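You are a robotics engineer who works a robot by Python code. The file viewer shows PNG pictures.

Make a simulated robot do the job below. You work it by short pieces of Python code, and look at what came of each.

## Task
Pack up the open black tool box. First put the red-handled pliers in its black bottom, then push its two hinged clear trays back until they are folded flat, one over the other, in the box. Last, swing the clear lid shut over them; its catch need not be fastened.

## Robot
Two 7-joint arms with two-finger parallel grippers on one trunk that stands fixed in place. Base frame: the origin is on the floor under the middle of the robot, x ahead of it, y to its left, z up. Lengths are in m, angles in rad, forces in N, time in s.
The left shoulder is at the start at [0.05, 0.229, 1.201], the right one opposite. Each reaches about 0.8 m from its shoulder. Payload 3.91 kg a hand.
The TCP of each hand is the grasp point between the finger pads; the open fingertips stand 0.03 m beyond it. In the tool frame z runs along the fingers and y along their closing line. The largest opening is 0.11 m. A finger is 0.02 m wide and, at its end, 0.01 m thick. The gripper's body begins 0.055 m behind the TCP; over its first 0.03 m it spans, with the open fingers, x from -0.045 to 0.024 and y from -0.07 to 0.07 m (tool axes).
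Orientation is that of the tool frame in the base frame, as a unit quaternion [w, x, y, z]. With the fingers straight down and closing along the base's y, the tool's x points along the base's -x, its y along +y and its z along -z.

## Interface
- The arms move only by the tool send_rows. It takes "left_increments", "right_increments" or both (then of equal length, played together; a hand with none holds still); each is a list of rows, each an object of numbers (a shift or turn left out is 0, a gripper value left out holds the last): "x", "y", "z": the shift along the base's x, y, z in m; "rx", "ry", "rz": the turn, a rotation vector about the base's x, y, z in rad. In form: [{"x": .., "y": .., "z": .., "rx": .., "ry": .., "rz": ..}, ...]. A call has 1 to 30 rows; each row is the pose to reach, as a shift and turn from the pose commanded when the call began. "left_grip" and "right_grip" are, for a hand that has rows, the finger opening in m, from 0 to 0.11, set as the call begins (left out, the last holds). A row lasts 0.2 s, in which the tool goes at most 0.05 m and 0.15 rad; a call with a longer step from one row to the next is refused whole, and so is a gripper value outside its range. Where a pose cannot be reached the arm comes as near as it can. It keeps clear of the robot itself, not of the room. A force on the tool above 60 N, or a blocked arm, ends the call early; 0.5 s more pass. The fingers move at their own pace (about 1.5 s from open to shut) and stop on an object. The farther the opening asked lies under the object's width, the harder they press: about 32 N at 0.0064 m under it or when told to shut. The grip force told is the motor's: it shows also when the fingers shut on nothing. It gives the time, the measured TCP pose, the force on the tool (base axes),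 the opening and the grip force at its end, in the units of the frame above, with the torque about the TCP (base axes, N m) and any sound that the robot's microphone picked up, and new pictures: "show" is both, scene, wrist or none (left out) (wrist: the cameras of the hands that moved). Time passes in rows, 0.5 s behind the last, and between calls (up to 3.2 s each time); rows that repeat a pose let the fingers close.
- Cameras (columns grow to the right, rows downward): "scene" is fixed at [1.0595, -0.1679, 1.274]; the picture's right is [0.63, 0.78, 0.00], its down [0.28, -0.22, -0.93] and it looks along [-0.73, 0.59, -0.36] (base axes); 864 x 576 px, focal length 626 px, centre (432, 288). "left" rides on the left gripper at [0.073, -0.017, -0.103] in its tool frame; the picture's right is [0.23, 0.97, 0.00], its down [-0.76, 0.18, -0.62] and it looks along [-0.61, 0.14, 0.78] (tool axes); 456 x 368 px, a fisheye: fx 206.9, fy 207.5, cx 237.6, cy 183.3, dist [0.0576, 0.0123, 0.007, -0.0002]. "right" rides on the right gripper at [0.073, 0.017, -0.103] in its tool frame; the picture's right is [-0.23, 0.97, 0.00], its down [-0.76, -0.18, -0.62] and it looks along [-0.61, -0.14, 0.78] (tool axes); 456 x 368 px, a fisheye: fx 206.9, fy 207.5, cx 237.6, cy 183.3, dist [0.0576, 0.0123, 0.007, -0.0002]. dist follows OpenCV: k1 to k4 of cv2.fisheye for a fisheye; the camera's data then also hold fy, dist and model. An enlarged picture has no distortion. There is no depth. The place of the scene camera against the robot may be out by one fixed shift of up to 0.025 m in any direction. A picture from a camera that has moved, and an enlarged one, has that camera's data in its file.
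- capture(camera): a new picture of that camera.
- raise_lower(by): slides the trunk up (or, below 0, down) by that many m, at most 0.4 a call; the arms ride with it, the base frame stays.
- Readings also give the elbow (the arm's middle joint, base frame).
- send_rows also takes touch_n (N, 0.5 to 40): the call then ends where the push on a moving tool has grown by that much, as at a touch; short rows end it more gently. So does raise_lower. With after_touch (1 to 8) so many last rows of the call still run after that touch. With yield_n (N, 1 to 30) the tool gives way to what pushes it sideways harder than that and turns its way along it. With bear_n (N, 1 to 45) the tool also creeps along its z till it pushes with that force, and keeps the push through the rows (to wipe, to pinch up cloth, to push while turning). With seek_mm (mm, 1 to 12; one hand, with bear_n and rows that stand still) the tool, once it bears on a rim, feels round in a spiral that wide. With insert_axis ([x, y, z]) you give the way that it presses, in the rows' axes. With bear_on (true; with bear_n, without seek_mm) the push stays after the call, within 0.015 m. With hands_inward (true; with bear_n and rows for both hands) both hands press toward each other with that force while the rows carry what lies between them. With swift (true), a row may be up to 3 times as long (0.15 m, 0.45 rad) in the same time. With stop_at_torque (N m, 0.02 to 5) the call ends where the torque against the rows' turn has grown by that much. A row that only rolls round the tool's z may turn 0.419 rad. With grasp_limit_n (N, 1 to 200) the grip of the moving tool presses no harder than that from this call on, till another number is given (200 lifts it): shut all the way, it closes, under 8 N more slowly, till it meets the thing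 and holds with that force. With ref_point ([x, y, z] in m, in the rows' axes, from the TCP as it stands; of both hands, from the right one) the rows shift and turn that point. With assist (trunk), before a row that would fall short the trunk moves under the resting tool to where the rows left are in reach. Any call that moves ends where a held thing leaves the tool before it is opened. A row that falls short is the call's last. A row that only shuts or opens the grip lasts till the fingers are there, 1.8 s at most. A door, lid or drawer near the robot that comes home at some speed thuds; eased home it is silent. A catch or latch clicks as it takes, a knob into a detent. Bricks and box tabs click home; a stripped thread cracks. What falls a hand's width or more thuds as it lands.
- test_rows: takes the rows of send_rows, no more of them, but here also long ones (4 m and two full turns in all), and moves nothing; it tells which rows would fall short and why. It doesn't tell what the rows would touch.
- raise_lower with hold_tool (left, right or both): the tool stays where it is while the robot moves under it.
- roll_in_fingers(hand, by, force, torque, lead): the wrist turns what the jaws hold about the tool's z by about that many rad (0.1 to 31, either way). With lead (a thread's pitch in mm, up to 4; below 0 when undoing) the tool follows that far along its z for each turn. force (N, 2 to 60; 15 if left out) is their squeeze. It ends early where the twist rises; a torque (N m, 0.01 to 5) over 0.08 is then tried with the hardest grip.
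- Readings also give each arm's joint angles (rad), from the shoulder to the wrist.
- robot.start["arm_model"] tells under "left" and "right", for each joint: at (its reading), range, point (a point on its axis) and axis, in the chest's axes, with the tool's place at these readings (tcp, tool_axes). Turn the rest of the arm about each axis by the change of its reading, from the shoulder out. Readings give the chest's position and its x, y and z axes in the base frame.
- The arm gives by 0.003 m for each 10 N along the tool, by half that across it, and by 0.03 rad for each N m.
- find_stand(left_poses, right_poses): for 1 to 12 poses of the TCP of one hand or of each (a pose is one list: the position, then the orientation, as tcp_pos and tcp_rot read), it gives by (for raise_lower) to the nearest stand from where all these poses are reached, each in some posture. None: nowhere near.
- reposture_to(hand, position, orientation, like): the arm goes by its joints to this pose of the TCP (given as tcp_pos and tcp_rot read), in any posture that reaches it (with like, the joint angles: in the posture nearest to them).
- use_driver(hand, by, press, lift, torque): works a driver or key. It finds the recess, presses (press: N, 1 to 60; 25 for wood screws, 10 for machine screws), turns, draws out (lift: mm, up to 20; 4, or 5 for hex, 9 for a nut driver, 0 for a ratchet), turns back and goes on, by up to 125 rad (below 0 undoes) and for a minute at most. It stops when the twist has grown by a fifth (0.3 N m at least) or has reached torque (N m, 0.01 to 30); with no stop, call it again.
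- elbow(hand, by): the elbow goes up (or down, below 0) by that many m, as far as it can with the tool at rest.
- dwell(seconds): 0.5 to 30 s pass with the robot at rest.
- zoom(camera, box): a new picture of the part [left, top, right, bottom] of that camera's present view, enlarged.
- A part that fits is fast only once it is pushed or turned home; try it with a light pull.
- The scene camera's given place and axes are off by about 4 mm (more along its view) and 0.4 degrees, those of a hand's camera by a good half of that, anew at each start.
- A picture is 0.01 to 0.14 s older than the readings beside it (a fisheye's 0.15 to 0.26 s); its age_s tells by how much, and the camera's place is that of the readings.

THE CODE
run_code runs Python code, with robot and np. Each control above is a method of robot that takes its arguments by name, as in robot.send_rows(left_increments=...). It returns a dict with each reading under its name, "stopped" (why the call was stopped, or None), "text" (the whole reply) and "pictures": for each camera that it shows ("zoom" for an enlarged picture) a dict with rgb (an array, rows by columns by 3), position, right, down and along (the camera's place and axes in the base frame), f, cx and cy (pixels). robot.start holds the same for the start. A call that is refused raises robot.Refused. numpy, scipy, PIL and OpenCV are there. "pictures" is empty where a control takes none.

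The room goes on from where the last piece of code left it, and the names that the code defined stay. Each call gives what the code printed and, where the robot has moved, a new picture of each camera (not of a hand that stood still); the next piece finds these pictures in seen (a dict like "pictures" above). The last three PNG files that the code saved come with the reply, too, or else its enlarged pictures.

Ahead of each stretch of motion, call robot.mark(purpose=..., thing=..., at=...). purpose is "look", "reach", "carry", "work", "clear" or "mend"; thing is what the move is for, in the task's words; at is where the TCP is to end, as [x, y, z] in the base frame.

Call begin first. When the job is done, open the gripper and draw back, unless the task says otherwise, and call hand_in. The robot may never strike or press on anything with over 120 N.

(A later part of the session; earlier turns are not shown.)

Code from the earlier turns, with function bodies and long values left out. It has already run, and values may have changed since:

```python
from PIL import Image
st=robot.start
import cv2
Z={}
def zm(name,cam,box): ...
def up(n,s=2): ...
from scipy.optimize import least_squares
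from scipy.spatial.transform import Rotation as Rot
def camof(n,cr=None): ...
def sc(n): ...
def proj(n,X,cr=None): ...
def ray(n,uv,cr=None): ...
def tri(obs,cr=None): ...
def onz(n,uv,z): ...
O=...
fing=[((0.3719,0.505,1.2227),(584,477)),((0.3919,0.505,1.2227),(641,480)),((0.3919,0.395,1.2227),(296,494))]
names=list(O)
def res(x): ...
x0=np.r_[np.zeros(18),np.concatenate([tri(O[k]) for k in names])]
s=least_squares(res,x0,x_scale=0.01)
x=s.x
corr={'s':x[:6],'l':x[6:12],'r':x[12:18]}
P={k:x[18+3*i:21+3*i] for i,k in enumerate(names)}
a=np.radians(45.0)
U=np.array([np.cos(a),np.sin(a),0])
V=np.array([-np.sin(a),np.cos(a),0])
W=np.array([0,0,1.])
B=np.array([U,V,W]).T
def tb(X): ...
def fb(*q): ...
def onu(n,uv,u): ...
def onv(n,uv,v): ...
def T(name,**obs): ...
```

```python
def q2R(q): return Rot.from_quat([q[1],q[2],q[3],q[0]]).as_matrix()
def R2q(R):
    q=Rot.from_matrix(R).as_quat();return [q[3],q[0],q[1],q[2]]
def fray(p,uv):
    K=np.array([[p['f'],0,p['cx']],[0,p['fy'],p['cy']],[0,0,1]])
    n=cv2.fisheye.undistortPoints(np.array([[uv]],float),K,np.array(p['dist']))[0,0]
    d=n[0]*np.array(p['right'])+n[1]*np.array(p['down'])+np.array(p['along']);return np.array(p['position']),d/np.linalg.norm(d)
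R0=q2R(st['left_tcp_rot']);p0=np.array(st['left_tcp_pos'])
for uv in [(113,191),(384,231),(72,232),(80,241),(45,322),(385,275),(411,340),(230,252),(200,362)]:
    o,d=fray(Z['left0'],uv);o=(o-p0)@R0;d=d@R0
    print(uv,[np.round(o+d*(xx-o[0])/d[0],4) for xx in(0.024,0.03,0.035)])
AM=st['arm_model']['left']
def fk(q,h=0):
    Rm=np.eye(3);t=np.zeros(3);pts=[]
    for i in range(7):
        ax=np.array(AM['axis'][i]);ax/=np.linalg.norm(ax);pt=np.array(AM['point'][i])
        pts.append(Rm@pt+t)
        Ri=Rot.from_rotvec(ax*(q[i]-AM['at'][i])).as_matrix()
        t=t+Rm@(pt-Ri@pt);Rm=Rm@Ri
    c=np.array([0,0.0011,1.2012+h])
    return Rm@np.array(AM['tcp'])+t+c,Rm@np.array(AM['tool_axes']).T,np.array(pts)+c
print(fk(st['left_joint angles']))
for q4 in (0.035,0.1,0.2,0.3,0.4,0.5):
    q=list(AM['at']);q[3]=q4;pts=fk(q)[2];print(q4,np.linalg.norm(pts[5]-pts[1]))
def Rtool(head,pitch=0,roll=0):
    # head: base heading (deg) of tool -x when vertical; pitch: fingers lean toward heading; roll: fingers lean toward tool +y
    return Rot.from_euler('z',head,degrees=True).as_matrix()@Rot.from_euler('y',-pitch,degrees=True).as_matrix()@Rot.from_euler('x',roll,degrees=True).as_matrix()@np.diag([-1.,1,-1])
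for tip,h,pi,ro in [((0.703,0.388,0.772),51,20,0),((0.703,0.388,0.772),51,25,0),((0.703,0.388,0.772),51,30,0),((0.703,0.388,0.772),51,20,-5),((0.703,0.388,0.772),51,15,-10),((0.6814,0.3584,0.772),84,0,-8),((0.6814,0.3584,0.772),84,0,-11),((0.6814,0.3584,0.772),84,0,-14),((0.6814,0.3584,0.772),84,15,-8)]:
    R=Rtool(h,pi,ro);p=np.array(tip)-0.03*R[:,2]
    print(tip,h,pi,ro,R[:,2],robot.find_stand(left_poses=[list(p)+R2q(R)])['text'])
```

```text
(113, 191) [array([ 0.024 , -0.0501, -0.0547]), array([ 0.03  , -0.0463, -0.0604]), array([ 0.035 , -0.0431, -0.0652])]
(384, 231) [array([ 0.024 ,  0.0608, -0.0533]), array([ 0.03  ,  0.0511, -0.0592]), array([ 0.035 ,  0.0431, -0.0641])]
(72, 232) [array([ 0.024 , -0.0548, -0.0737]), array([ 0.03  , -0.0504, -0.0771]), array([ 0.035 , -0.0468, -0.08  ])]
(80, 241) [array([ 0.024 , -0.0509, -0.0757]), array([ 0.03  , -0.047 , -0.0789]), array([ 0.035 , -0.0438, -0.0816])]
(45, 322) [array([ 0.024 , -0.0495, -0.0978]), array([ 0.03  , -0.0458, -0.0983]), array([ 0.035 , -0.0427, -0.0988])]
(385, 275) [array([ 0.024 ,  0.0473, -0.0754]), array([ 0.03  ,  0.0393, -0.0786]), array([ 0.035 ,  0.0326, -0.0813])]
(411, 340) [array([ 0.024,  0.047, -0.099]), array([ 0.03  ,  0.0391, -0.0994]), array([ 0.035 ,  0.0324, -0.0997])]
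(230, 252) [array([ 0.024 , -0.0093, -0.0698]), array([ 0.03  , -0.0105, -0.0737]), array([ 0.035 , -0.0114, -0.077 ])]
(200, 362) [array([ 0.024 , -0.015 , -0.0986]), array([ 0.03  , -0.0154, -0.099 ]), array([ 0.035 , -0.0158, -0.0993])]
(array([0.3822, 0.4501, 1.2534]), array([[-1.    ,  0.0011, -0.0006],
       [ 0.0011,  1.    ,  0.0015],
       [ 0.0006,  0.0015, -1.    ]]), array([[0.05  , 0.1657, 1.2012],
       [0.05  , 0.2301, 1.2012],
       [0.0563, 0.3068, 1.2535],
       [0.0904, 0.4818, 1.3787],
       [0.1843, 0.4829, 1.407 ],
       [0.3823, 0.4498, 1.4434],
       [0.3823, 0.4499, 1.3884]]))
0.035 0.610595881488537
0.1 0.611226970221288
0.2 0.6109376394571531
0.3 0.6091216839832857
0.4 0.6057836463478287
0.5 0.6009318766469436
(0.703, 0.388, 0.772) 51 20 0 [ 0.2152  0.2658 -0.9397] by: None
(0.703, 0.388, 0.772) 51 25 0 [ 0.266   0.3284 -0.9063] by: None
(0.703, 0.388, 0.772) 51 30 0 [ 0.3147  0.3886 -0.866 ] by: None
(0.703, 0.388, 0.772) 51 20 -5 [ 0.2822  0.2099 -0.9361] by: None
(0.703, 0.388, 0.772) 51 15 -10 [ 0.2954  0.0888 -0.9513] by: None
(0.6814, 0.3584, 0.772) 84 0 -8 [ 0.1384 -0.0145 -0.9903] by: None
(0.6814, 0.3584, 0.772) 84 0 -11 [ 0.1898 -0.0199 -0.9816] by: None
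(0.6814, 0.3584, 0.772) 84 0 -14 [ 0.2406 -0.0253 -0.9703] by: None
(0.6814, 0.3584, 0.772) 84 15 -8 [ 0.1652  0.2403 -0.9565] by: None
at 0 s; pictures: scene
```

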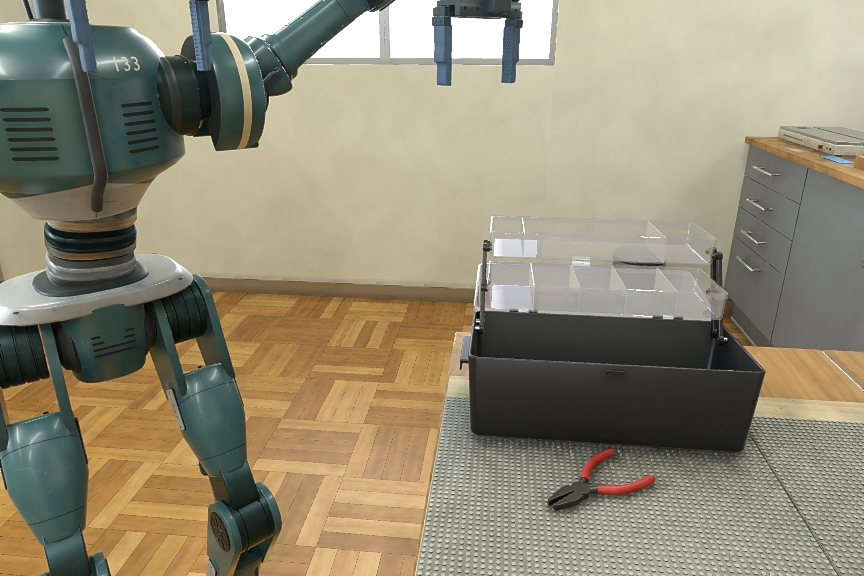

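```python
def wr(p,R): 
    w=np.array(p)-0.19*R[:,2];return np.hypot(w[0]-0.05,w[1]-0.23),w[2]
for x_ in (0.5,0.55,0.58,0.6,0.62,0.63,0.64):
    R=Rtool(45);p=[x_,0.36,0.8];print(x_,np.round(wr(p,R),3),robot.find_stand(left_poses=[p+R2q(R)])['text'])
for tip,h,pi,ro in [((0.703,0.388,0.772),51,35,0),((0.703,0.388,0.772),51,40,0),((0.703,0.388,0.772),51,45,0),((0.703,0.388,0.772),51,30,-10),((0.703,0.388,0.772),51,25,-10),((0.6814,0.3584,0.772),84,0,-17),((0.6814,0.3584,0.772),84,0,-20),((0.6814,0.3584,0.772),84,0,-25)]:
    R=Rtool(h,pi,ro);p=np.array(tip)-0.03*R[:,2]
    print(tip,h,pi,ro,np.round(wr(p,R),3),robot.find_stand(left_poses=[list(p)+R2q(R)])['text'])
def row(p,R,pc,Rc):
    d=np.array(p)-pc;r=Rot.from_matrix(R@Rc.T).as_rotvec()
    return dict(x=float(d[0]),y=float(d[1]),z=float(d[2]),rx=float(r[0]),ry=float(r[1]),rz=float(r[2]))
for x_ in (0.6,0.62,0.63,0.64,0.66,0.68):
    R=Rtool(45);p=[x_,0.36,1.01];print(x_,np.round(wr(p,R),3),robot.test_rows(left_increments=[row(p,R,p0,R0)])['text'])
```

```text
0.5 [0.468 0.99 ] by: -0.1
0.55 [0.517 0.99 ] by: -0.2
0.58 [0.546 0.99 ] by: -0.2
0.6 [0.565 0.99 ] by: -0.2
0.62 [0.585 0.99 ] by: None
0.63 [0.594 0.99 ] by: None
0.64 [0.604 0.99 ] by: None
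(0.703, 0.388, 0.772) 51 35 0 [0.577 0.952] by: -0.2
(0.703, 0.388, 0.772) 51 40 0 [0.566 0.941] by: -0.2
(0.703, 0.388, 0.772) 51 45 0 [0.556 0.928] by: -0.2
(0.703, 0.388, 0.772) 51 30 -10 [0.564 0.96 ] by: -0.2
(0.703, 0.388, 0.772) 51 25 -10 [0.576 0.968] by: -0.2
(0.6814, 0.3584, 0.772) 84 0 -17 [0.583 0.982] by: None
(0.6814, 0.3584, 0.772) 84 0 -20 [0.573 0.979] by: -0.2
(0.6814, 0.3584, 0.772) 84 0 -25 [0.556 0.971] by: -0.2
0.6 [0.565 1.2  ] left hand would fall short: row 1 (row 1: joint 1, 2 at its end (1 is at the shoulder); short by 0.016 m and 0.035 rad; another posture of the arm reaches the last pose; with assist the robot looks for a place from which the rows are in reach)
0.62 [0.585 1.2  ] left hand would fall short: row 1 (row 1: joint 1, 2 at its end (1 is at the shoulder); short by 0.039 m and 0.087 rad; another posture of the arm reaches the last pose; with assist the robot looks for a place from which the rows are in reach)
0.63 [0.594 1.2  ] left hand would fall short: row 1 (row 1: joint 1, 2 at its end (1 is at the shoulder); short by 0.05 m and 0.122 rad; another posture of the arm reaches the last pose; with assist the robot looks for a place from which the rows are in reach)
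0.64 [0.604 1.2  ] left hand would fall short: row 1 (row 1: joint 1, 2 at its end (1 is at the shoulder); short by 0.061 m and 0.14 rad; another posture of the arm reaches the last pose; with assist the robot looks for a place from which the rows are in reach)
0.66 [0.624 1.2  ] left hand would fall short: row 1 (row 1: joint 1, 2 at its end (1 is at the shoulder); short by 0.083 m and 0.175 rad; no clear posture reaches the last pose from here; it does with the tool turned by [0.367, -0.367, 0.0] rad about the base axes; with assist the robot looks for a place from which the rows are in reach)
0.68 [0.643 1.2  ] left hand would fall short: row 1 (row 1: joint 1, 2 at its end (1 is at the shoulder); short by 0.103 m and 0.192 rad; no clear posture reaches the last pose from here; it does with the tool turned by [0.367, -0.367, 0.0] rad about the base axes; with assist the robot looks for a place from which the rows are in reach)
at 0 s; pictures: scene
```

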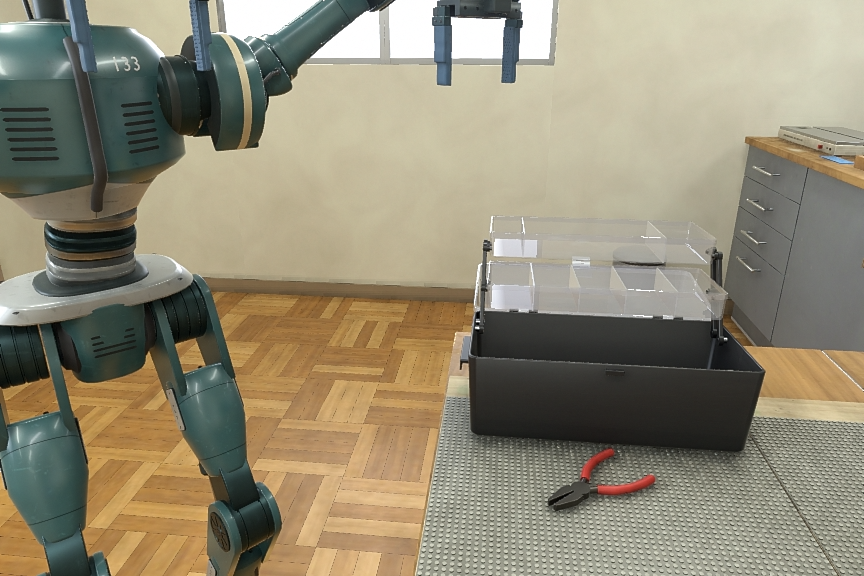

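```python
lo=np.array(AM['range'])[:,0];hi=np.array(AM['range'])[:,1]
def swivel(pts):
    s,e,w=pts[1],pts[3],pts[5];n=(w-s)/np.linalg.norm(w-s)
    upv=W-n*n[2];upv/=np.linalg.norm(upv);lf=np.cross(upv,n)
    return np.arctan2((e-s)@lf,(e-s)@upv)   # 0 up, +90 left(out), 180 down
def ik(p,R,h,sw,q0):
    def f(q):
        pp,RR,pts=fk(q,h);d=(swivel(pts)-sw+np.pi)%(2*np.pi)-np.pi
        return np.r_[(pp-p)*5,Rot.from_matrix(RR@R.T).as_rotvec(),0.2*d]
    s=least_squares(f,np.clip(q0,lo+1e-3,hi-1e-3),bounds=(lo,hi),max_nfev=60);return s.x,s.cost
rng=np.random.default_rng(0)
def fam(p,R,h,sws=(-45,0,45,90,135,180)):
    for sw in sws:
        sols=[]
        for t in range(8):
            q,c=ik(p,R,h,np.radians(sw),np.r_[1.2,0.5,rng.uniform(-2,2),1,rng.uniform(-2.5,2.5),rng.choice([-1,1]),rng.uniform(-2,2)])
            if c<1e-6 and not any(np.abs(q-s).max()<0.05 for s in sols): sols.append(q)
        for q in sols: print(sw,np.round(q,2),'elbow',np.round(tb(fk(q,h)[2][3]),3))
Rg=Rtool(51,30,0);pg=np.array([0.703,0.388,0.774])-0.03*Rg[:,2]
print('grasp');fam(pg,Rg,-0.15)
Rp=Rtool(45,30,0);pp=fb(0.77,-0.07,0.78)-0.03*Rp[:,2]
print('place');fam(pp,Rp,-0.15)
```

```text
grasp
-45 [ 1.63 -0.08  2.37  0.6  -2.67 -0.79  0.74] elbow [ 0.409 -0.101  1.057]
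-45 [ 1.64 -0.08  2.37  0.6   0.47  0.79 -2.4 ] elbow [ 0.409 -0.101  1.057]
45 [ 1.64  0.33 -2.39  0.6   1.77 -0.98  1.24] elbow [ 0.471 -0.021  1.057]
45 [ 1.64  0.33 -2.39  0.6  -1.37  0.98 -1.9 ] elbow [ 0.471 -0.021  1.057]
90 [ 1.42  0.42 -1.55  0.6   1.04 -1.21  1.2 ] elbow [ 0.478 -0.001  1.007]
135 [ 1.2   0.32 -0.72  0.6   0.34 -1.35  1.01] elbow [ 0.459 -0.012  0.957]
180 [ 1.13  0.11  0.05  0.6  -0.36 -1.35  0.78] elbow [ 0.426 -0.05   0.937]
180 [ 1.13  0.11  0.05  0.6   2.78  1.35 -2.36] elbow [ 0.426 -0.05   0.937]
place
-45 [ 1.87 -0.07  2.35  1.31  1.16  0.47  2.86] elbow [ 0.405 -0.091  1.128]
-45 [ 1.87 -0.07  2.35  1.31 -1.98 -0.47 -0.28] elbow [ 0.405 -0.091  1.128]
90 [ 1.33  1.02 -1.46  1.31  0.98 -1.22  1.19] elbow [0.501 0.182 1.01 ]
90 [ 1.33  1.02 -1.46  1.31 -2.16  1.22 -1.95] elbow [0.501 0.182 1.01 ]
135 [ 0.76  0.72 -0.37  1.31  0.43 -1.53  0.82] elbow [0.464 0.144 0.892]
180 [ 0.73  0.26  0.28  1.31 -0.2  -1.59  0.35] elbow [0.41  0.037 0.843]
at 0 s; pictures: none, as the robot has not moved
```

```python
robot.mark(purpose='reach',thing='red-handled pliers',at=[float(v) for v in pg])
r=robot.raise_lower(by=-0.13);print(r['text'])
zm('s6','scene',[355,0,610,170]);zm('s7','scene',[0,0,330,220])
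```

```text
time: 2.1
left_tcp_pos: [0.3821, 0.4495, 1.1225]
left_tcp_rot: [-0.001, 0.0, 1.0, 0.0]
left_contact_force: [-0.3, 0.0, 0.4]
left_wrist_torque: [0.03, -0.01, 0.0]
left_finger_gap: 0.1098
left_gripper_force: 0.1
left_joint angles: [-0.12, 2.173, 0.34, 1.538, 2.171, -1.751, 0.166]
left_elbow: [0.0883, 0.4827, 1.2491]
right_tcp_pos: [0.284, 0.0437, 1.1442]
right_tcp_rot: [0.0, -0.001, 1.0, 0.0]
right_contact_force: [-1.1, 0.1, -0.6]
right_wrist_torque: [-0.03, -0.04, -0.01]
right_finger_gap: 0.11
right_gripper_force: 0.1
right_joint angles: [2.03, 0.058, -1.145, 1.635, -1.045, 1.943, -1.363]
right_elbow: [0.3242, -0.2308, 1.2154]
trunk travel left (down, up): [-0.291, 0.212]
chest position: [-0.0003, -0.0003, 1.0714]
chest axes: [[1.0, 0.0, 0.0002], [0.0, 1.0, 0.0001], [-0.0002, -0.0001, 1.0]]
at 2 s; pictures: scene, right, left, 049_zoom.png, 050_zoom.png
```

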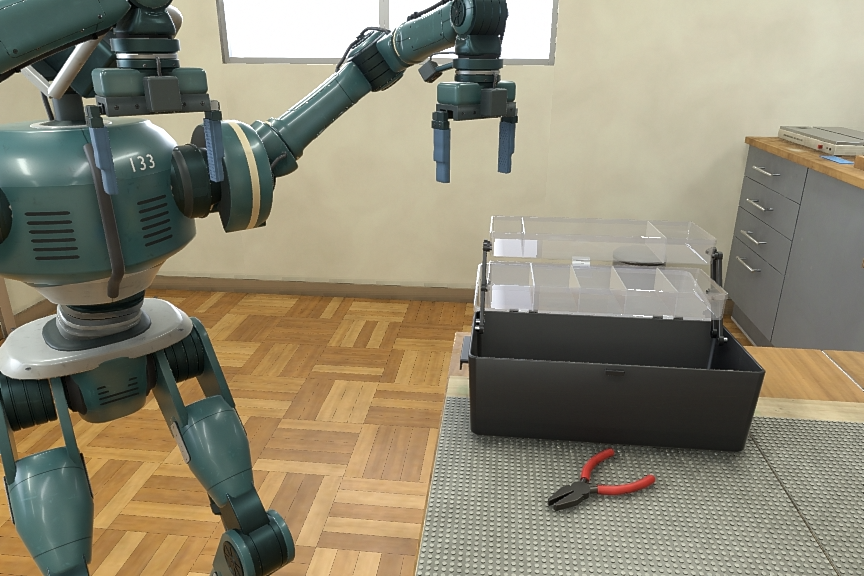

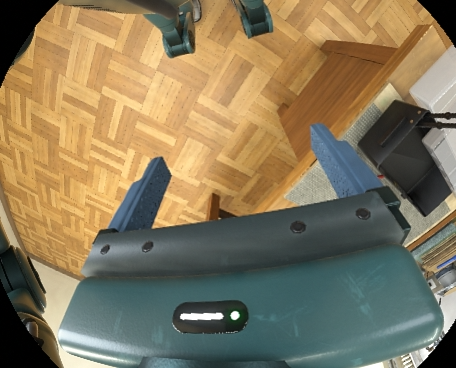

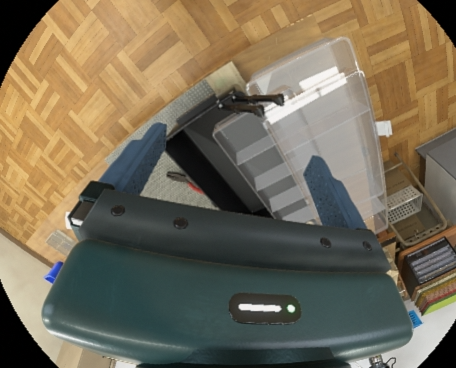

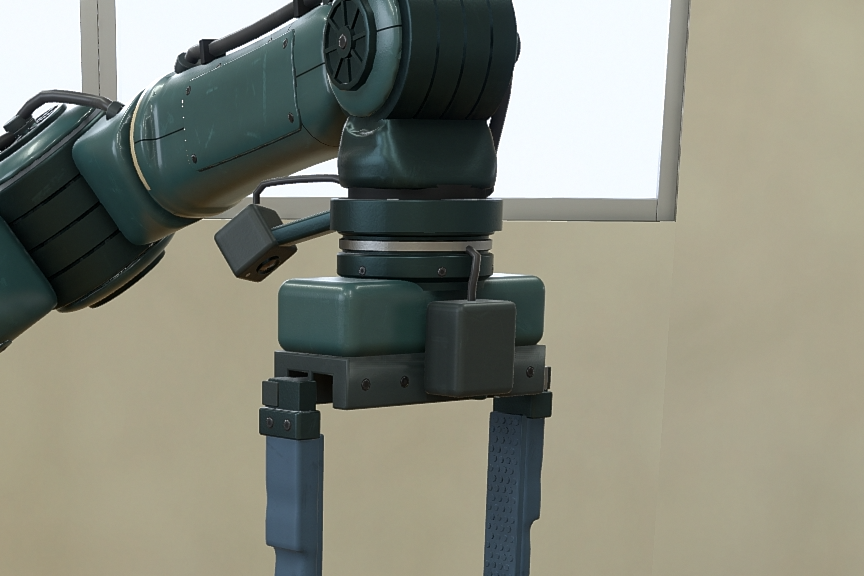

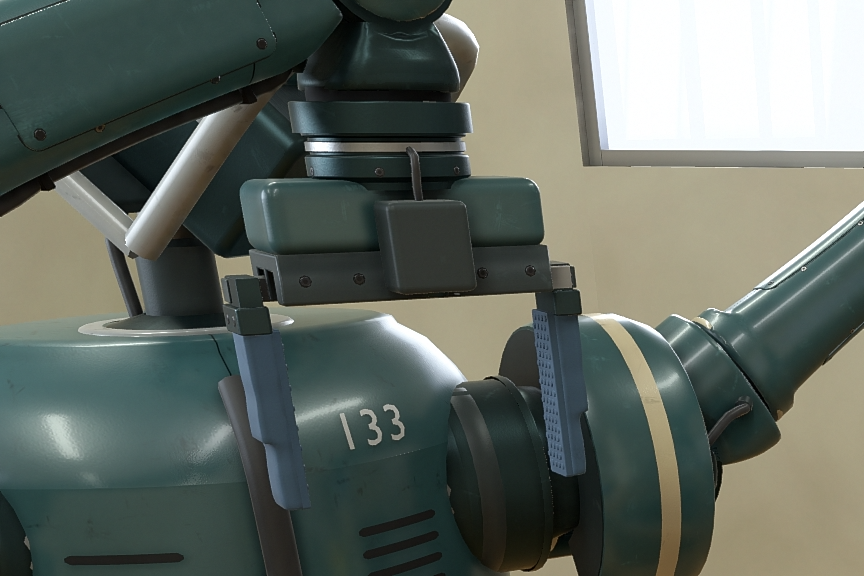

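```python
cur=r
zm('l6','left',[160,70,270,180]);zm('r5','right',[350,85,456,191]);zm('l7','left',[240,25,370,155])
for n in('l6','r5','l7'): up(n)
pl=np.array(r['left_tcp_pos']);pr=np.array(r['right_tcp_pos'])
def tooltri(a,b):
    A=np.zeros((3,3));bb=np.zeros(3)
    for n,uv,p in(('s6',a,pl),('s7',b,pr)):
        o,d=ray(n,uv);o=(o-p)@R0;d=d@R0;M=np.eye(3)-np.outer(d,d);A+=M;bb+=M@o
    return np.linalg.solve(A,bb)
for nm,a,b in [('rail -y',(348,409),(285,305)),('rail +y',(543,393),(552,290)),('rail top +y',(545,346),(548,245)),('rail top back',(275,352),(251,251)),('bump',(512,392),(476,290))]: print(nm,tooltri(a,b))
for n,uv,p in [('s6',(348,409),pl),('s6',(543,393),pl),('s7',(285,305),pr),('s7',(552,290),pr)]:
    o,d=ray(n,uv);o=(o-p)@R0;d=d@R0;print([o+d*(xx-o[0])/d[0] for xx in(-0.022,-0.024)])
```

```text
rail -y [-0.0142 -0.0473 -0.0561]
rail +y [-0.0143  0.0625 -0.0556]
rail top +y [-0.0131  0.0635 -0.0747]
rail top back [ 0.0325 -0.0467 -0.0745]
bump [-0.0351  0.0228 -0.0598]
[array([-0.022 , -0.0541, -0.0566]), array([-0.024 , -0.0559, -0.0569])]
[array([-0.022 ,  0.0544, -0.056 ]), array([-0.024 ,  0.0524, -0.0563])]
[array([-0.022 , -0.049 , -0.0574]), array([-0.024 , -0.0494, -0.0576])]
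[array([-0.022 ,  0.0597, -0.0571]), array([-0.024 ,  0.059 , -0.0573])]
at 2 s; pictures: l6.png, r5.png, l7.png
```

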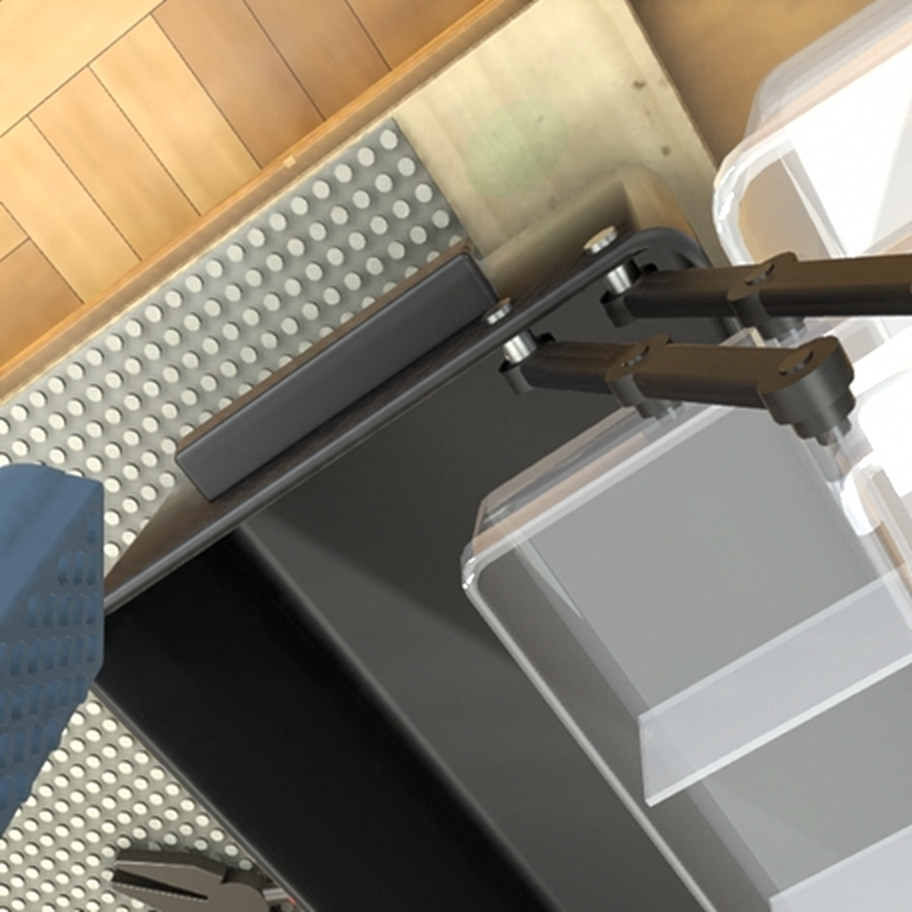

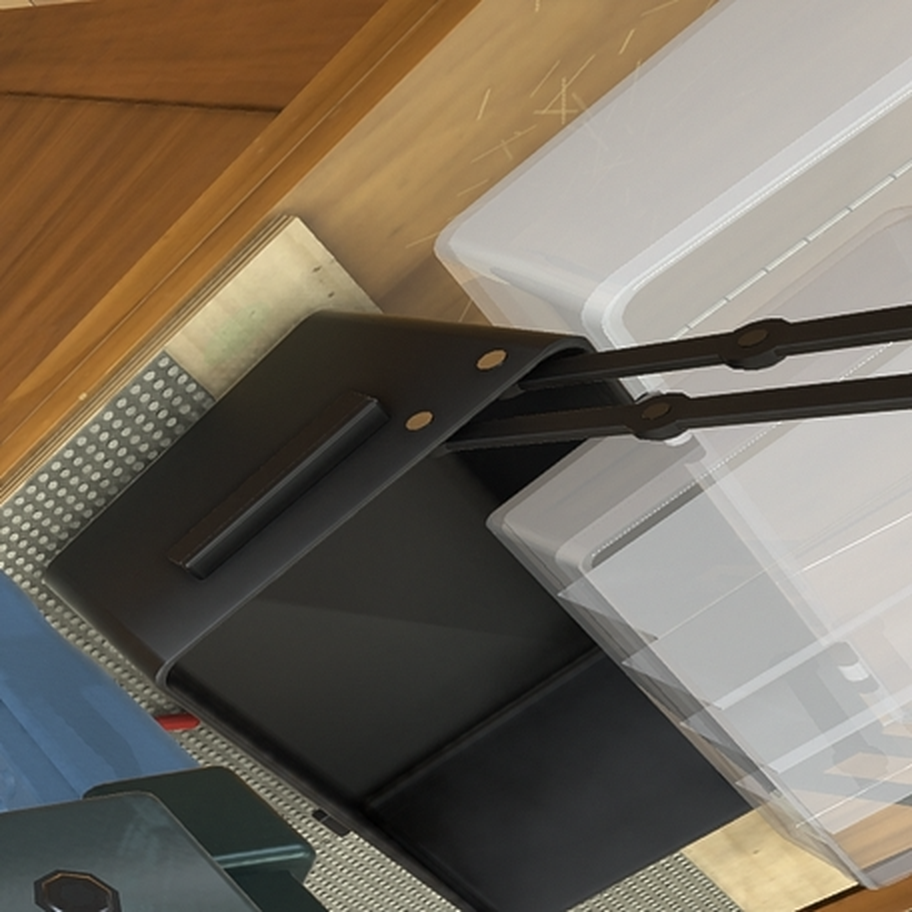

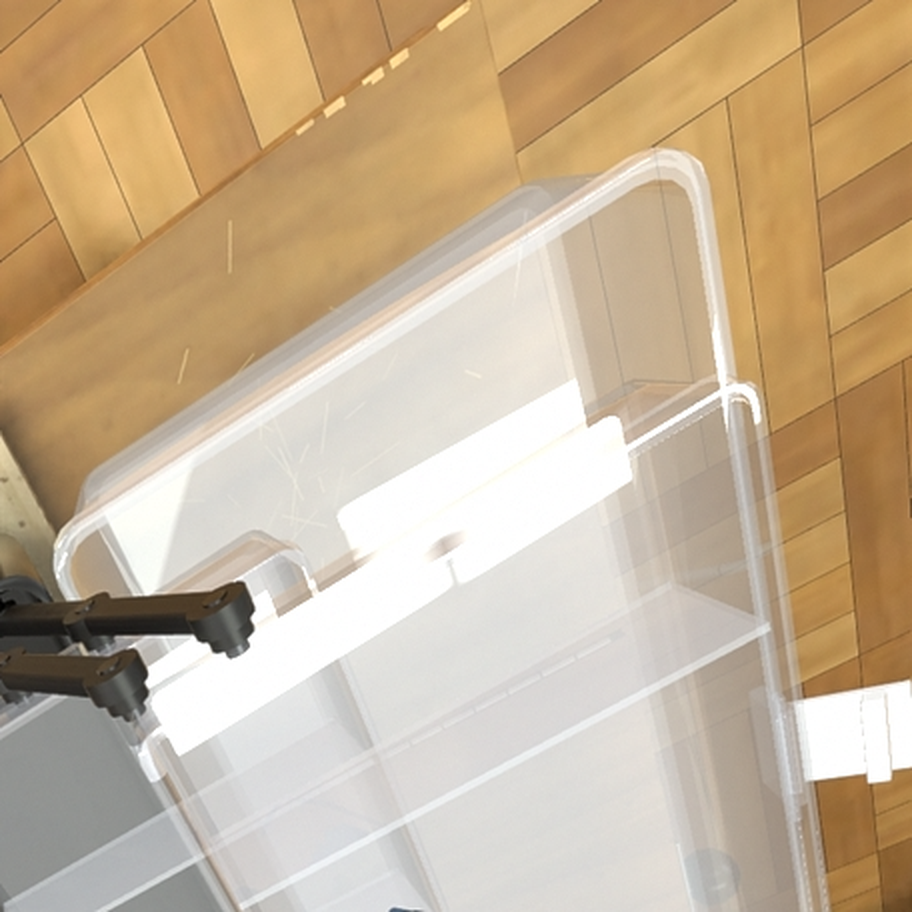

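```python
O['pivA'].update(l6=(497,311),r5=(418,420));O['pivB'].update(l6=(600,238),r5=(491,359))
O['topA'].update(l6=(796,362));O['midA'].update(l6=(636,360),r5=(656,411));O['midB'].update(l6=(759,275),r5=(751,337));O['topB'].update(l7=(212,601))
O['board'].update(r5=(297,215));O['plate'].update(l6=(394,120),r5=(163,349));O['h1'].update(l6=(177,455),r5=(185,562));O['h2'].update(l6=(466,253),r5=(376,397))
O['div1'].update(l6=(649,804));O['udiv'].update(l7=(769,628))
def bundle():
    global corr,P,names
    names=list(O)
    x0=np.r_[corr['s'],corr['l'],corr['r'],np.concatenate([tri(O[k]) for k in names])]
    s=least_squares(res,x0,x_scale=0.01,loss='soft_l1');x=s.x
    corr={'s':x[:6],'l':x[6:12],'r':x[12:18]};print(corr,s.cost)
    P={k:x[18+3*i:21+3*i] for i,k in enumerate(names)}
    for k in names: print(k,tb(P[k]),np.round([np.linalg.norm(proj(n,P[k])-uv) for n,uv in O[k].items()],1))
bundle()
def rot2(a): a=np.radians(a);return np.array([[np.cos(a),-np.sin(a)],[np.sin(a),np.cos(a)]])
def rrect(u0,u1,a0,a1,rad):
    pts=[]
    for cu,ca,t0 in((u1-rad,a1-rad,0),(u0+rad,a1-rad,90),(u0+rad,a0+rad,180),(u1-rad,a0+rad,270)):
        for t in np.radians(np.linspace(t0,t0+90,6)): pts.append((cu+rad*np.cos(t),ca+rad*np.sin(t)))
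    return np.array(pts+[pts[0]])
def loop(u0,u1,a0,a1,d,org,ang,rad=0.01):
    q=rrect(u0,u1,a0,a1,rad);vz=np.c_[q[:,1],np.full(len(q),d)]@rot2(ang).T+org
    return np.c_[q[:,0],vz]@B.T
H=np.array([0.0508,0.8850])
def model(tilt=-3.8,lid=172,D=0.095):
    L=[(loop(0.5925,0.963,-0.182,-0.003,-0.001,H,tilt,0.012),(255,0,0)),(loop(0.599,0.9565,-0.176,-0.009,-0.121,H,tilt),(255,0,0))]
    L+=[(loop(0.5915,0.964,-0.183,-0.002,0.0,H,tilt-lid,0.013),(0,160,0)),(loop(0.597,0.9585,-0.178,-0.007,D,H,tilt-lid),(0,160,0))]
    for o in((-0.0135,0.9535),(0.0645,1.0085)):
        L+=[(loop(0.611,0.9445,0,0.128,0,np.array(o),tilt,0.007),(0,0,255)),(loop(0.614,0.9415,0.003,0.125,-0.036,np.array(o),tilt,0.006),(0,0,255))]
    return L
def draw(n,L,fn=None):
    im=Image.fromarray(Z[n]['rgb']);im=np.array(im.resize((im.width*sc(n),im.height*sc(n)),Image.LANCZOS))
    for X,c in L: cv2.polylines(im,[np.round(proj(n,X)*16).astype(np.int32)],False,c,1,cv2.LINE_AA,4)
    Image.fromarray(im).save(fn or n+'_o.png')
for n in('r5','r4','l7'): draw(n,model())
```

```text
{'s': array([-0.0059, -0.0021, -0.0034,  0.0016, -0.0052,  0.0031]), 'l': array([-0.0013, -0.0009,  0.0022, -0.0019, -0.009 , -0.0003]), 'r': array([-0.    ,  0.0001,  0.0023,  0.0015,  0.0037, -0.0001])} 21.679229454323202
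pivA [0.5929 0.001  0.8718] [2.8 1.1 0.9 1.3 0.3]
pivB [0.5924 0.0289 0.871 ] [0.5 1.  0.4 0.2 0.4]
topA [0.6033 0.0631 0.9813] [6.  0.2 0.5 3.1]
topB [0.6032 0.0909 0.98  ] [1.3 0.1 0.3 2.4]
midA [0.6035 0.0318 0.9271] [3.4 4.2 0.8 1.8 0.5]
midB [0.6032 0.06   0.9256] [0.7 1.8 0.9 1.4]
board [0.5557 0.0495 0.7611] [0.4 0.7 1.5]
plate [ 0.5578 -0.02    0.7622] [1.2 1.6 2.6 2.4]
table [0.5517 0.2486 0.7485] [0.6 1.2 0.6]
plpiv [ 0.7379 -0.2315  0.7756] [0.6 0.5]
plh [ 0.8272 -0.2005  0.7723] [0.6 0.4]
j1 [ 0.6973 -0.2557  0.7748] [3.1 2.2]
j2 [ 0.705  -0.2657  0.776 ] [0.8 0.6]
h1 [ 0.5812 -0.0893  0.8624] [1.  1.3 1.3 1.1 1.1]
h2 [ 0.5809 -0.0007  0.8592] [0.3 1.2 0.2 1.8 2.2]
div1 [ 0.6804 -0.0125  0.951 ] [0.7 0.7 1.2 0.3]
div4 [ 0.8801 -0.0124  0.9505] [0.9 1.1]
udiv [0.6656 0.1907 0.9981] [2.1 1.1 0.9]
at 2 s; pictures: r5_o.png, r4_o.png, l7_o.png
```

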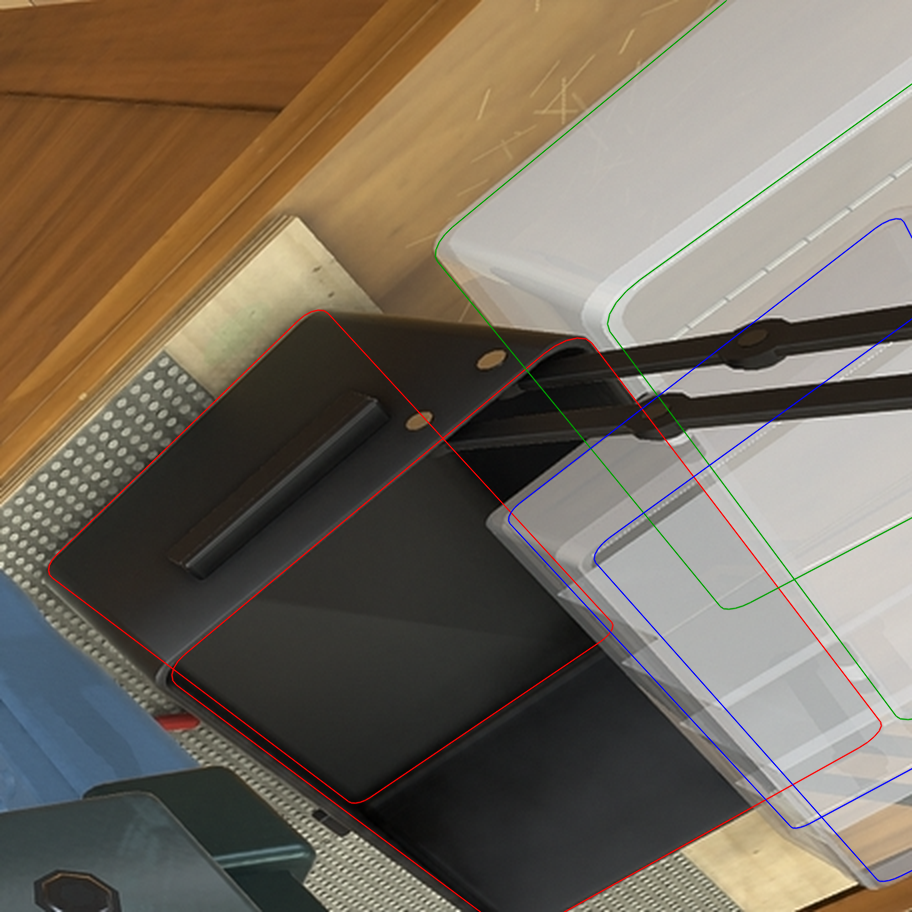

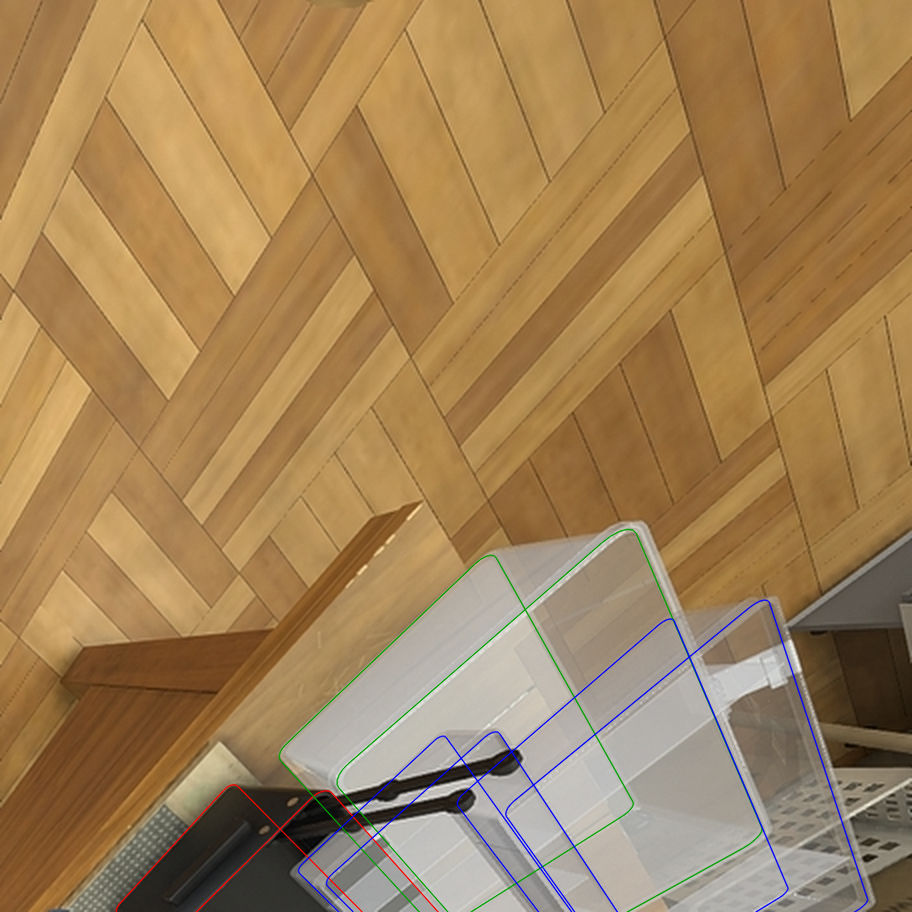

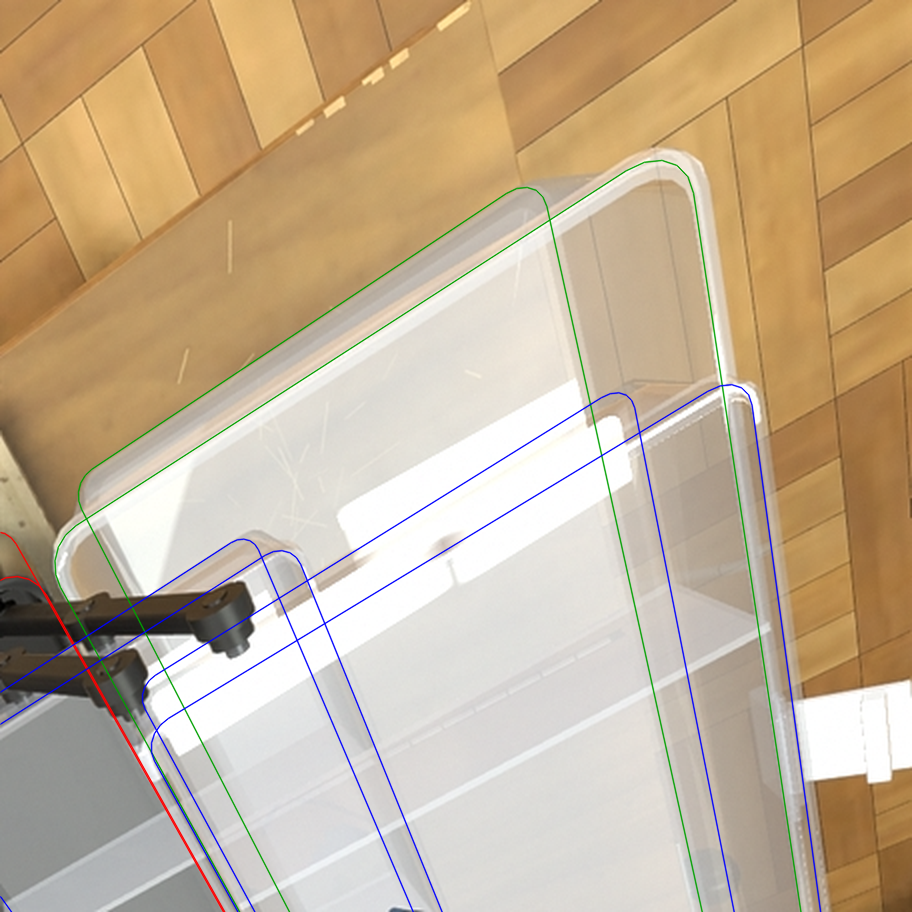

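```python
def boxpts(x,y,z,st=0.006):
    g=[np.linspace(a,b,max(2,int(np.ceil((b-a)/st))+1)) for a,b in(x,y,z)]
    G=np.stack(np.meshgrid(*g,indexing='ij'),-1);m=np.zeros(G.shape[:3],bool);m[[0,-1]]=m[:,[0,-1]]=m[:,:,[0,-1]]=True
    return G[m]
def cylpts(r,z0,z1): return np.array([(r*np.cos(t),r*np.sin(t),z) for t in np.linspace(0,2*np.pi,32,endpoint=False) for z in np.arange(z0,z1+1e-6,0.005)])
body=np.vstack([boxpts((-.024,.024),(-.056,.056),(-.102,-.055)),boxpts((-.045,-.024),(-.018,.018),(-.097,-.06)),cylpts(0.034,-0.167,-0.102)])
body=np.c_[body,np.zeros(len(body))]
body=np.vstack([body,[0,0,-0.19,0.043],[0.08,-0.019,-0.112,0.019]]+[[0.035+t*0.035,-0.008-t*0.008,-0.128+t*0.011,0.006] for t in np.linspace(0,1,7)])
def sdbox(Q,u,a,d,org,ang):
    l=np.c_[Q[:,0],(Q[:,1:3]-org)@rot2(ang)]
    c=np.array([np.mean(u),np.mean(a),np.mean(d)]);hh=np.array([np.ptp(u),np.ptp(a),np.ptp(d)])/2
    q=np.abs(l-c)-hh;return np.linalg.norm(np.maximum(q,0),axis=1)+np.minimum(q.max(1),0)
H=np.array([0.0505,0.8835])
def obst(tilt=-3.8,lid=171,trays=((-0.016,0.952),(0.062,1.008))):
    o={'front':((0.593,0.966),(-0.185,-0.181),(-0.122,-0.001),H,tilt),'back':((0.593,0.966),(-0.010,-0.003),(-0.122,-0.001),H,tilt),
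       'near':((0.593,0.600),(-0.185,-0.003),(-0.122,-0.001),H,tilt),'far':((0.959,0.966),(-0.185,-0.003),(-0.122,-0.001),H,tilt),
       'floor':((0.593,0.966),(-0.185,-0.003),(-0.122,-0.118),H,tilt),'table':((0.55,1.4),(-1,0.25),(0.6,0.765),np.zeros(2),0)}
    if lid is not None:o['lid']=((0.591,0.967),(-0.187,-0.002),(0,0.096),H,tilt-lid)
    for i,t in enumerate(trays): o['tray%d'%i]=((0.611-0.008*i,0.947),(0,0.131),(-0.04,0),np.array(t),tilt)
    return o
def clear(Xr,ob):
    Q=Xr[:,:3]@B;d={k:(sdbox(Q,*v)-Xr[:,3]).min() for k,v in ob.items()};k=min(d,key=d.get);return k,round(float(d[k]),4)
def place(pts,p,R): return np.c_[pts[:,:3]@R.T+p,pts[:,3]]
def fingers(g):
    f=np.vstack([boxpts((-.01,.01),(g/2,g/2+0.010),(0,0.03),0.004),boxpts((-.01,.01),(g/2,g/2+0.015),(-0.055,0))]);f=np.vstack([f,f*[1,-1,1]]);return np.c_[f,np.zeros(len(f))]
def armpts(pts): return np.array([list(pts[3]+(pts[5]-pts[3])*t)+[0.052 if t<0.2 else 0.035] for t in np.linspace(0,1,30)])
qs=np.array(cur['left_joint angles'])
Rg=Rtool(72,22,-4);tipg=np.array([P['plpiv'][0],P['plpiv'][1],0.771]);pg=tipg-0.03*Rg[:,2];print(pg,wr(pg,Rg))
for pv in ([0.62,0.31,1.05],[0.64,0.30,0.98],[0.65,0.31,0.92]):
  for sw in (120,165):
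    qv,c=ik(np.array(pv),Rg,-0.13,np.radians(sw),[1.2,0.2,0,0.9,0,-1.4,1]);print(pv,sw,qv,c)
    for t in np.linspace(0,1,9):
        p,R,pts=fk(qs+(qv-qs)*t,-0.13);print('  ',np.round(tb(p),3),clear(place(np.vstack([body,fingers(0.11)]),p,R),obst()),clear(armpts(pts),obst()))
```

```text
[0.68   0.3481 0.7987] (np.float64(0.597946202541041), np.float64(0.9744835618853753))
[0.62, 0.31, 1.05] 120 [ 1.5979  0.4424 -0.9959  0.9765  0.8037 -2.0071  1.5038] 2.892782244450308e-08
   [0.588 0.048 1.123] ('tray1', 0.0865) ('tray1', 0.2605)
   [0.631 0.124 1.097] ('tray1', 0.0614) ('tray1', 0.2229)
   [0.659 0.165 1.042] ('tray1', 0.0166) ('tray1', 0.1682)
   [0.678 0.16  0.978] ('tray1', -0.0196) ('tray1', 0.1041)
   [0.692 0.113 0.928] ('tray1', -0.02) ('tray1', 0.0386)
   [0.699 0.036 0.905] ('lid', -0.0211) ('tray1', 0.0047)
   [ 0.698 -0.054  0.919] ('tray0', -0.0192) ('tray1', 0.0079)
   [ 0.685 -0.143  0.968] ('front', 0.055) ('tray1', 0.0398)
   [ 0.658 -0.219  1.05 ] ('front', 0.1227) ('tray1', 0.1024)
[0.62, 0.31, 1.05] 165 [ 1.3942 -0.0657  0.193   0.929  -0.6319 -2.0071  0.8863] 0.006312535570846909
   [0.588 0.048 1.123] ('tray1', 0.0865) ('tray1', 0.2605)
   [0.653 0.128 1.115] ('tray1', 0.0762) ('tray1', 0.2195)
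   [0.703 0.186 1.072] ('tray1', 0.0415) ('tray1', 0.1681)
   [0.74  0.201 1.008] ('tray1', -0.0166) ('tray1', 0.0997)
   [0.765 0.166 0.946] ('tray1', -0.0199) ('tray1', 0.0197)
   [0.774 0.086 0.908] ('lid', -0.0269) ('tray1', -0.0253)
   [ 0.765 -0.02   0.912] ('tray0', -0.0198) ('tray1', -0.0008)
   [ 0.73  -0.13   0.961] ('tray0', 0.047) ('tray0', 0.084)
   [ 0.666 -0.225  1.048] ('front', 0.122) ('front', 0.1816)
[0.64, 0.3, 0.98] 120 [ 1.477   0.4085 -0.9967  0.9412  0.7531 -1.8859  1.534 ] 3.2236078101072324e-28
   [0.588 0.048 1.123] ('tray1', 0.0865) ('tray1', 0.2605)
   [0.635 0.123 1.092] ('tray1', 0.056) ('tray1', 0.2186)
   [0.665 0.165 1.031] ('tray1', 0.0047) ('tray1', 0.1597)
   [0.685 0.161 0.959] ('tray1', -0.0193) ('tray1', 0.0915)
   [0.698 0.114 0.899] ('lid', -0.0368) ('tray1', 0.0205)
   [0.703 0.035 0.866] ('lid', -0.0408) ('tray1', -0.0196)
   [ 0.7   -0.059  0.868] ('tray0', -0.0196) ('tray1', -0.0207)
   [ 0.688 -0.154  0.907] ('front', 0.0228) ('tray1', 0.0327)
   [ 0.665 -0.24   0.98 ] ('front', 0.0694) ('tray1', 0.0945)
[0.64, 0.3, 0.98] 165 [ 1.2726  0.127  -0.232   0.9413 -0.0842 -2.0037  1.1743] 3.703993803580948e-15
   [0.588 0.048 1.123] ('tray1', 0.0865) ('tray1', 0.2605)
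   [0.645 0.125 1.101] ('tray1', 0.0639) ('tray1', 0.2189)
   [0.687 0.175 1.047] ('tray1', 0.0167) ('tray1', 0.161)
   [0.716 0.183 0.977] ('tray1', -0.02) ('tray1', 0.0919)
   [0.735 0.144 0.912] ('lid', -0.0254) ('tray1', 0.0138)
   [0.743 0.067 0.871] ('lid', -0.048) ('tray1', -0.0346)
   [ 0.736 -0.034  0.868] ('tray0', -0.0197) ('tray1', -0.014)
   [ 0.712 -0.142  0.905] ('front', 0.0351) ('tray0', 0.0561)
   [ 0.665 -0.24   0.98 ] ('front', 0.0694) ('tray0', 0.1315)
[0.65, 0.31, 0.92] 120 [ 1.378   0.4103 -0.9958  0.9044  0.7157 -1.7698  1.5317] 1.3041948072482378e-18
   [0.588 0.048 1.123] ('tray1', 0.0865) ('tray1', 0.2605)
   [0.638 0.122 1.089] ('tray1', 0.053) ('tray1', 0.2163)
   [0.671 0.165 1.024] ('tray1', -0.0024) ('tray1', 0.1553)
   [0.692 0.165 0.947] ('tray1', -0.02) ('tray1', 0.0853)
   [0.704 0.121 0.879] ('lid', -0.048) ('tray1', 0.0109)
   [0.709 0.045 0.836] ('lid', -0.0477) ('tray1', -0.0365)
   [ 0.707 -0.049  0.827] ('tray0', -0.0179) ('tray1', -0.0302)
   [ 0.698 -0.148  0.856] ('front', 0.0126) ('tray1', 0.0313)
   [ 0.679 -0.24   0.92 ] ('front', 0.04) ('tray1', 0.0885)
[0.65, 0.31, 0.92] 165 [ 1.1816  0.1386 -0.2264  0.9045 -0.0796 -1.8777  1.1968] 8.294161150328774e-21
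   [0.588 0.048 1.123] ('tray1', 0.0865) ('tray1', 0.2605)
   [0.648 0.123 1.099] ('tray1', 0.0618) ('tray1', 0.2173)
   [0.692 0.174 1.042] ('tray1', 0.0124) ('tray1', 0.1582)
   [0.723 0.185 0.968] ('tray1', -0.0199) ('tray1', 0.0885)
   [0.742 0.15  0.897] ('lid', -0.0399) ('tray1', 0.0086)
   [0.749 0.076 0.846] ('lid', -0.048) ('tray1', -0.0448)
   [ 0.743 -0.024  0.831] ('tray0', -0.02) ('tray1', -0.0218)
   [ 0.721 -0.135  0.856] ('front', 0.0097) ('tray0', 0.0329)
   [ 0.679 -0.24   0.92 ] ('front', 0.04) ('near', 0.1137)
at 2 s; pictures: none, as the robot has not moved
```

```python
handO=np.vstack([body,fingers(0.11)]);hs=np.vstack([handO[:-1:7],handO[handO[:,3]>0]])
out=[]
for pv in ([0.62,0.31,1.12],[0.55,0.31,1.12],[0.48,0.33,1.12],[0.62,0.31,1.05],[0.55,0.31,1.05],[0.64,0.30,0.98],[0.58,0.28,0.98]):
  for (hd,pi) in ((72,22),(40,22),(40,45),(10,30)):
    R_=Rtool(hd,pi,-4)
    for sw in (40,55,70,90,110):
      for flip in (0,1):
        qv,c=ik(np.array(pv),R_,-0.13,np.radians(sw),[1.9,0.5,-2,1.0,1.7-3.14*flip,-1.4+2.8*flip,1-3.14*flip])
        if c>1e-6: continue
        ps=[];cl=[]
        for t in np.linspace(0,1,15):
            p,R,pts=fk(qs+(qv-qs)*t,-0.13);ps.append(p);cl.append(clear(np.vstack([place(hs,p,R),armpts(pts)]),obst())[1])
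        ps=np.array(ps)
        out.append((round(min(cl),3),round(min(pv[2],ps[0,2])-ps[:,2].min(),3),round(np.linalg.norm(np.diff(ps,axis=0),axis=1).sum(),3),pv,hd,pi,sw,flip,np.round(qv,2)))
out.sort(key=lambda o:-o[0])
for f in (0,1):
    for o in [o for o in out if o[7]==f][:14]: print(*o)
```

```text
-0.014 0.131 0.479 [0.48, 0.33, 1.12] 72 22 90 0 [ 2.14  0.86 -1.64  1.59  1.55 -2.    1.87]
-0.017 0.144 0.51 [0.48, 0.33, 1.12] 72 22 70 0 [ 2.48  0.78 -2.14  1.59  1.78 -1.75  1.85]
-0.018 0.087 0.391 [0.48, 0.33, 1.12] 10 30 110 0 [ 1.8   1.09 -1.14  1.81  1.46 -1.77  0.83]
-0.019 0.136 0.544 [0.55, 0.31, 1.12] 40 22 110 0 [ 1.79  0.74 -1.16  1.39  1.25 -1.98  1.21]
-0.019 0.147 0.55 [0.55, 0.31, 1.12] 40 45 90 0 [ 2.02  0.85 -1.58  1.71  1.12 -1.72  1.4 ]
-0.019 0.156 0.554 [0.48, 0.33, 1.12] 72 22 55 0 [ 2.66  0.66 -2.45  1.59  1.96 -1.57  1.79]
-0.019 0.121 0.456 [0.48, 0.33, 1.12] 40 45 90 0 [ 2.15  1.03 -1.64  1.98  1.21 -1.78  1.47]
-0.019 0.122 0.48 [0.48, 0.33, 1.12] 10 30 70 0 [ 2.82  0.95 -2.49  1.81  1.9  -1.22  0.77]
-0.019 0.122 0.634 [0.62, 0.31, 1.05] 40 22 110 0 [ 1.65  0.62 -1.17  1.16  1.11 -1.79  1.1 ]
-0.019 0.111 0.546 [0.55, 0.31, 1.05] 40 22 70 0 [ 2.28  0.78 -2.12  1.54  1.69 -1.42  1.34]
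-0.019 0.131 0.595 [0.55, 0.31, 1.05] 40 45 55 0 [ 2.48  0.7  -2.42  1.83  1.35 -1.21  1.69]
-0.019 0.081 0.494 [0.55, 0.31, 1.05] 10 30 90 0 [ 1.99  1.   -1.68  1.69  1.48 -1.39  0.85]
-0.02 0.202 0.736 [0.62, 0.31, 1.12] 72 22 110 0 [ 1.84  0.38 -1.21  0.77  0.98 -1.99  1.44]
-0.02 0.229 0.748 [0.62, 0.31, 1.12] 40 22 40 0 [ 2.39  0.37 -2.57  0.99  2.24 -1.3   0.95]
0.085 0.007 0.77 [0.48, 0.33, 1.12] 10 30 110 1 [ 1.8   1.09 -1.14  1.81 -1.68  1.77 -2.31]
0.081 0.036 0.877 [0.48, 0.33, 1.12] 72 22 90 1 [ 2.14  0.86 -1.64  1.59 -1.59  2.   -1.27]
0.081 0.021 0.849 [0.48, 0.33, 1.12] 40 22 90 1 [ 2.24  0.97 -1.73  1.69 -1.52  1.78 -1.8 ]
0.079 0.041 0.849 [0.48, 0.33, 1.12] 40 45 90 1 [ 2.15  1.03 -1.64  1.98 -1.93  1.78 -1.67]
0.079 0.005 0.817 [0.48, 0.33, 1.12] 10 30 90 1 [ 2.4   1.11 -1.9   1.81 -1.47  1.49 -2.31]
0.073 0.05 0.86 [0.55, 0.31, 1.12] 40 45 90 1 [ 2.02  0.85 -1.58  1.71 -2.02  1.72 -1.74]
0.073 0.011 0.828 [0.55, 0.31, 1.12] 10 30 90 1 [ 2.15  0.92 -1.71  1.55 -1.55  1.48 -2.36]
0.07 0.013 0.783 [0.55, 0.31, 1.12] 10 30 110 1 [ 1.77  0.89 -1.15  1.55 -1.8   1.73 -2.39]
0.068 0.037 0.961 [0.48, 0.33, 1.12] 72 22 70 1 [ 2.48  0.78 -2.14  1.59 -1.36  1.75 -1.29]
0.066 0.028 0.871 [0.55, 0.31, 1.12] 40 22 90 1 [ 2.09  0.77 -1.64  1.39 -1.61  1.75 -1.89]
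0.066 0.005 0.811 [0.55, 0.31, 1.05] 10 30 90 1 [ 1.99  1.   -1.68  1.69 -1.66  1.39 -2.29]
0.065 0.041 0.946 [0.48, 0.33, 1.12] 40 45 70 1 [ 2.63  0.92 -2.24  1.98 -1.74  1.49 -1.6 ]
0.064 0.021 0.855 [0.55, 0.31, 1.05] 40 22 90 1 [ 1.95  0.85 -1.62  1.54 -1.69  1.66 -1.8 ]
0.064 0.043 0.852 [0.55, 0.31, 1.05] 40 45 90 1 [ 1.86  0.9  -1.58  1.83 -2.13  1.67 -1.64]
at 2 s; pictures: none, as the robot has not moved
```

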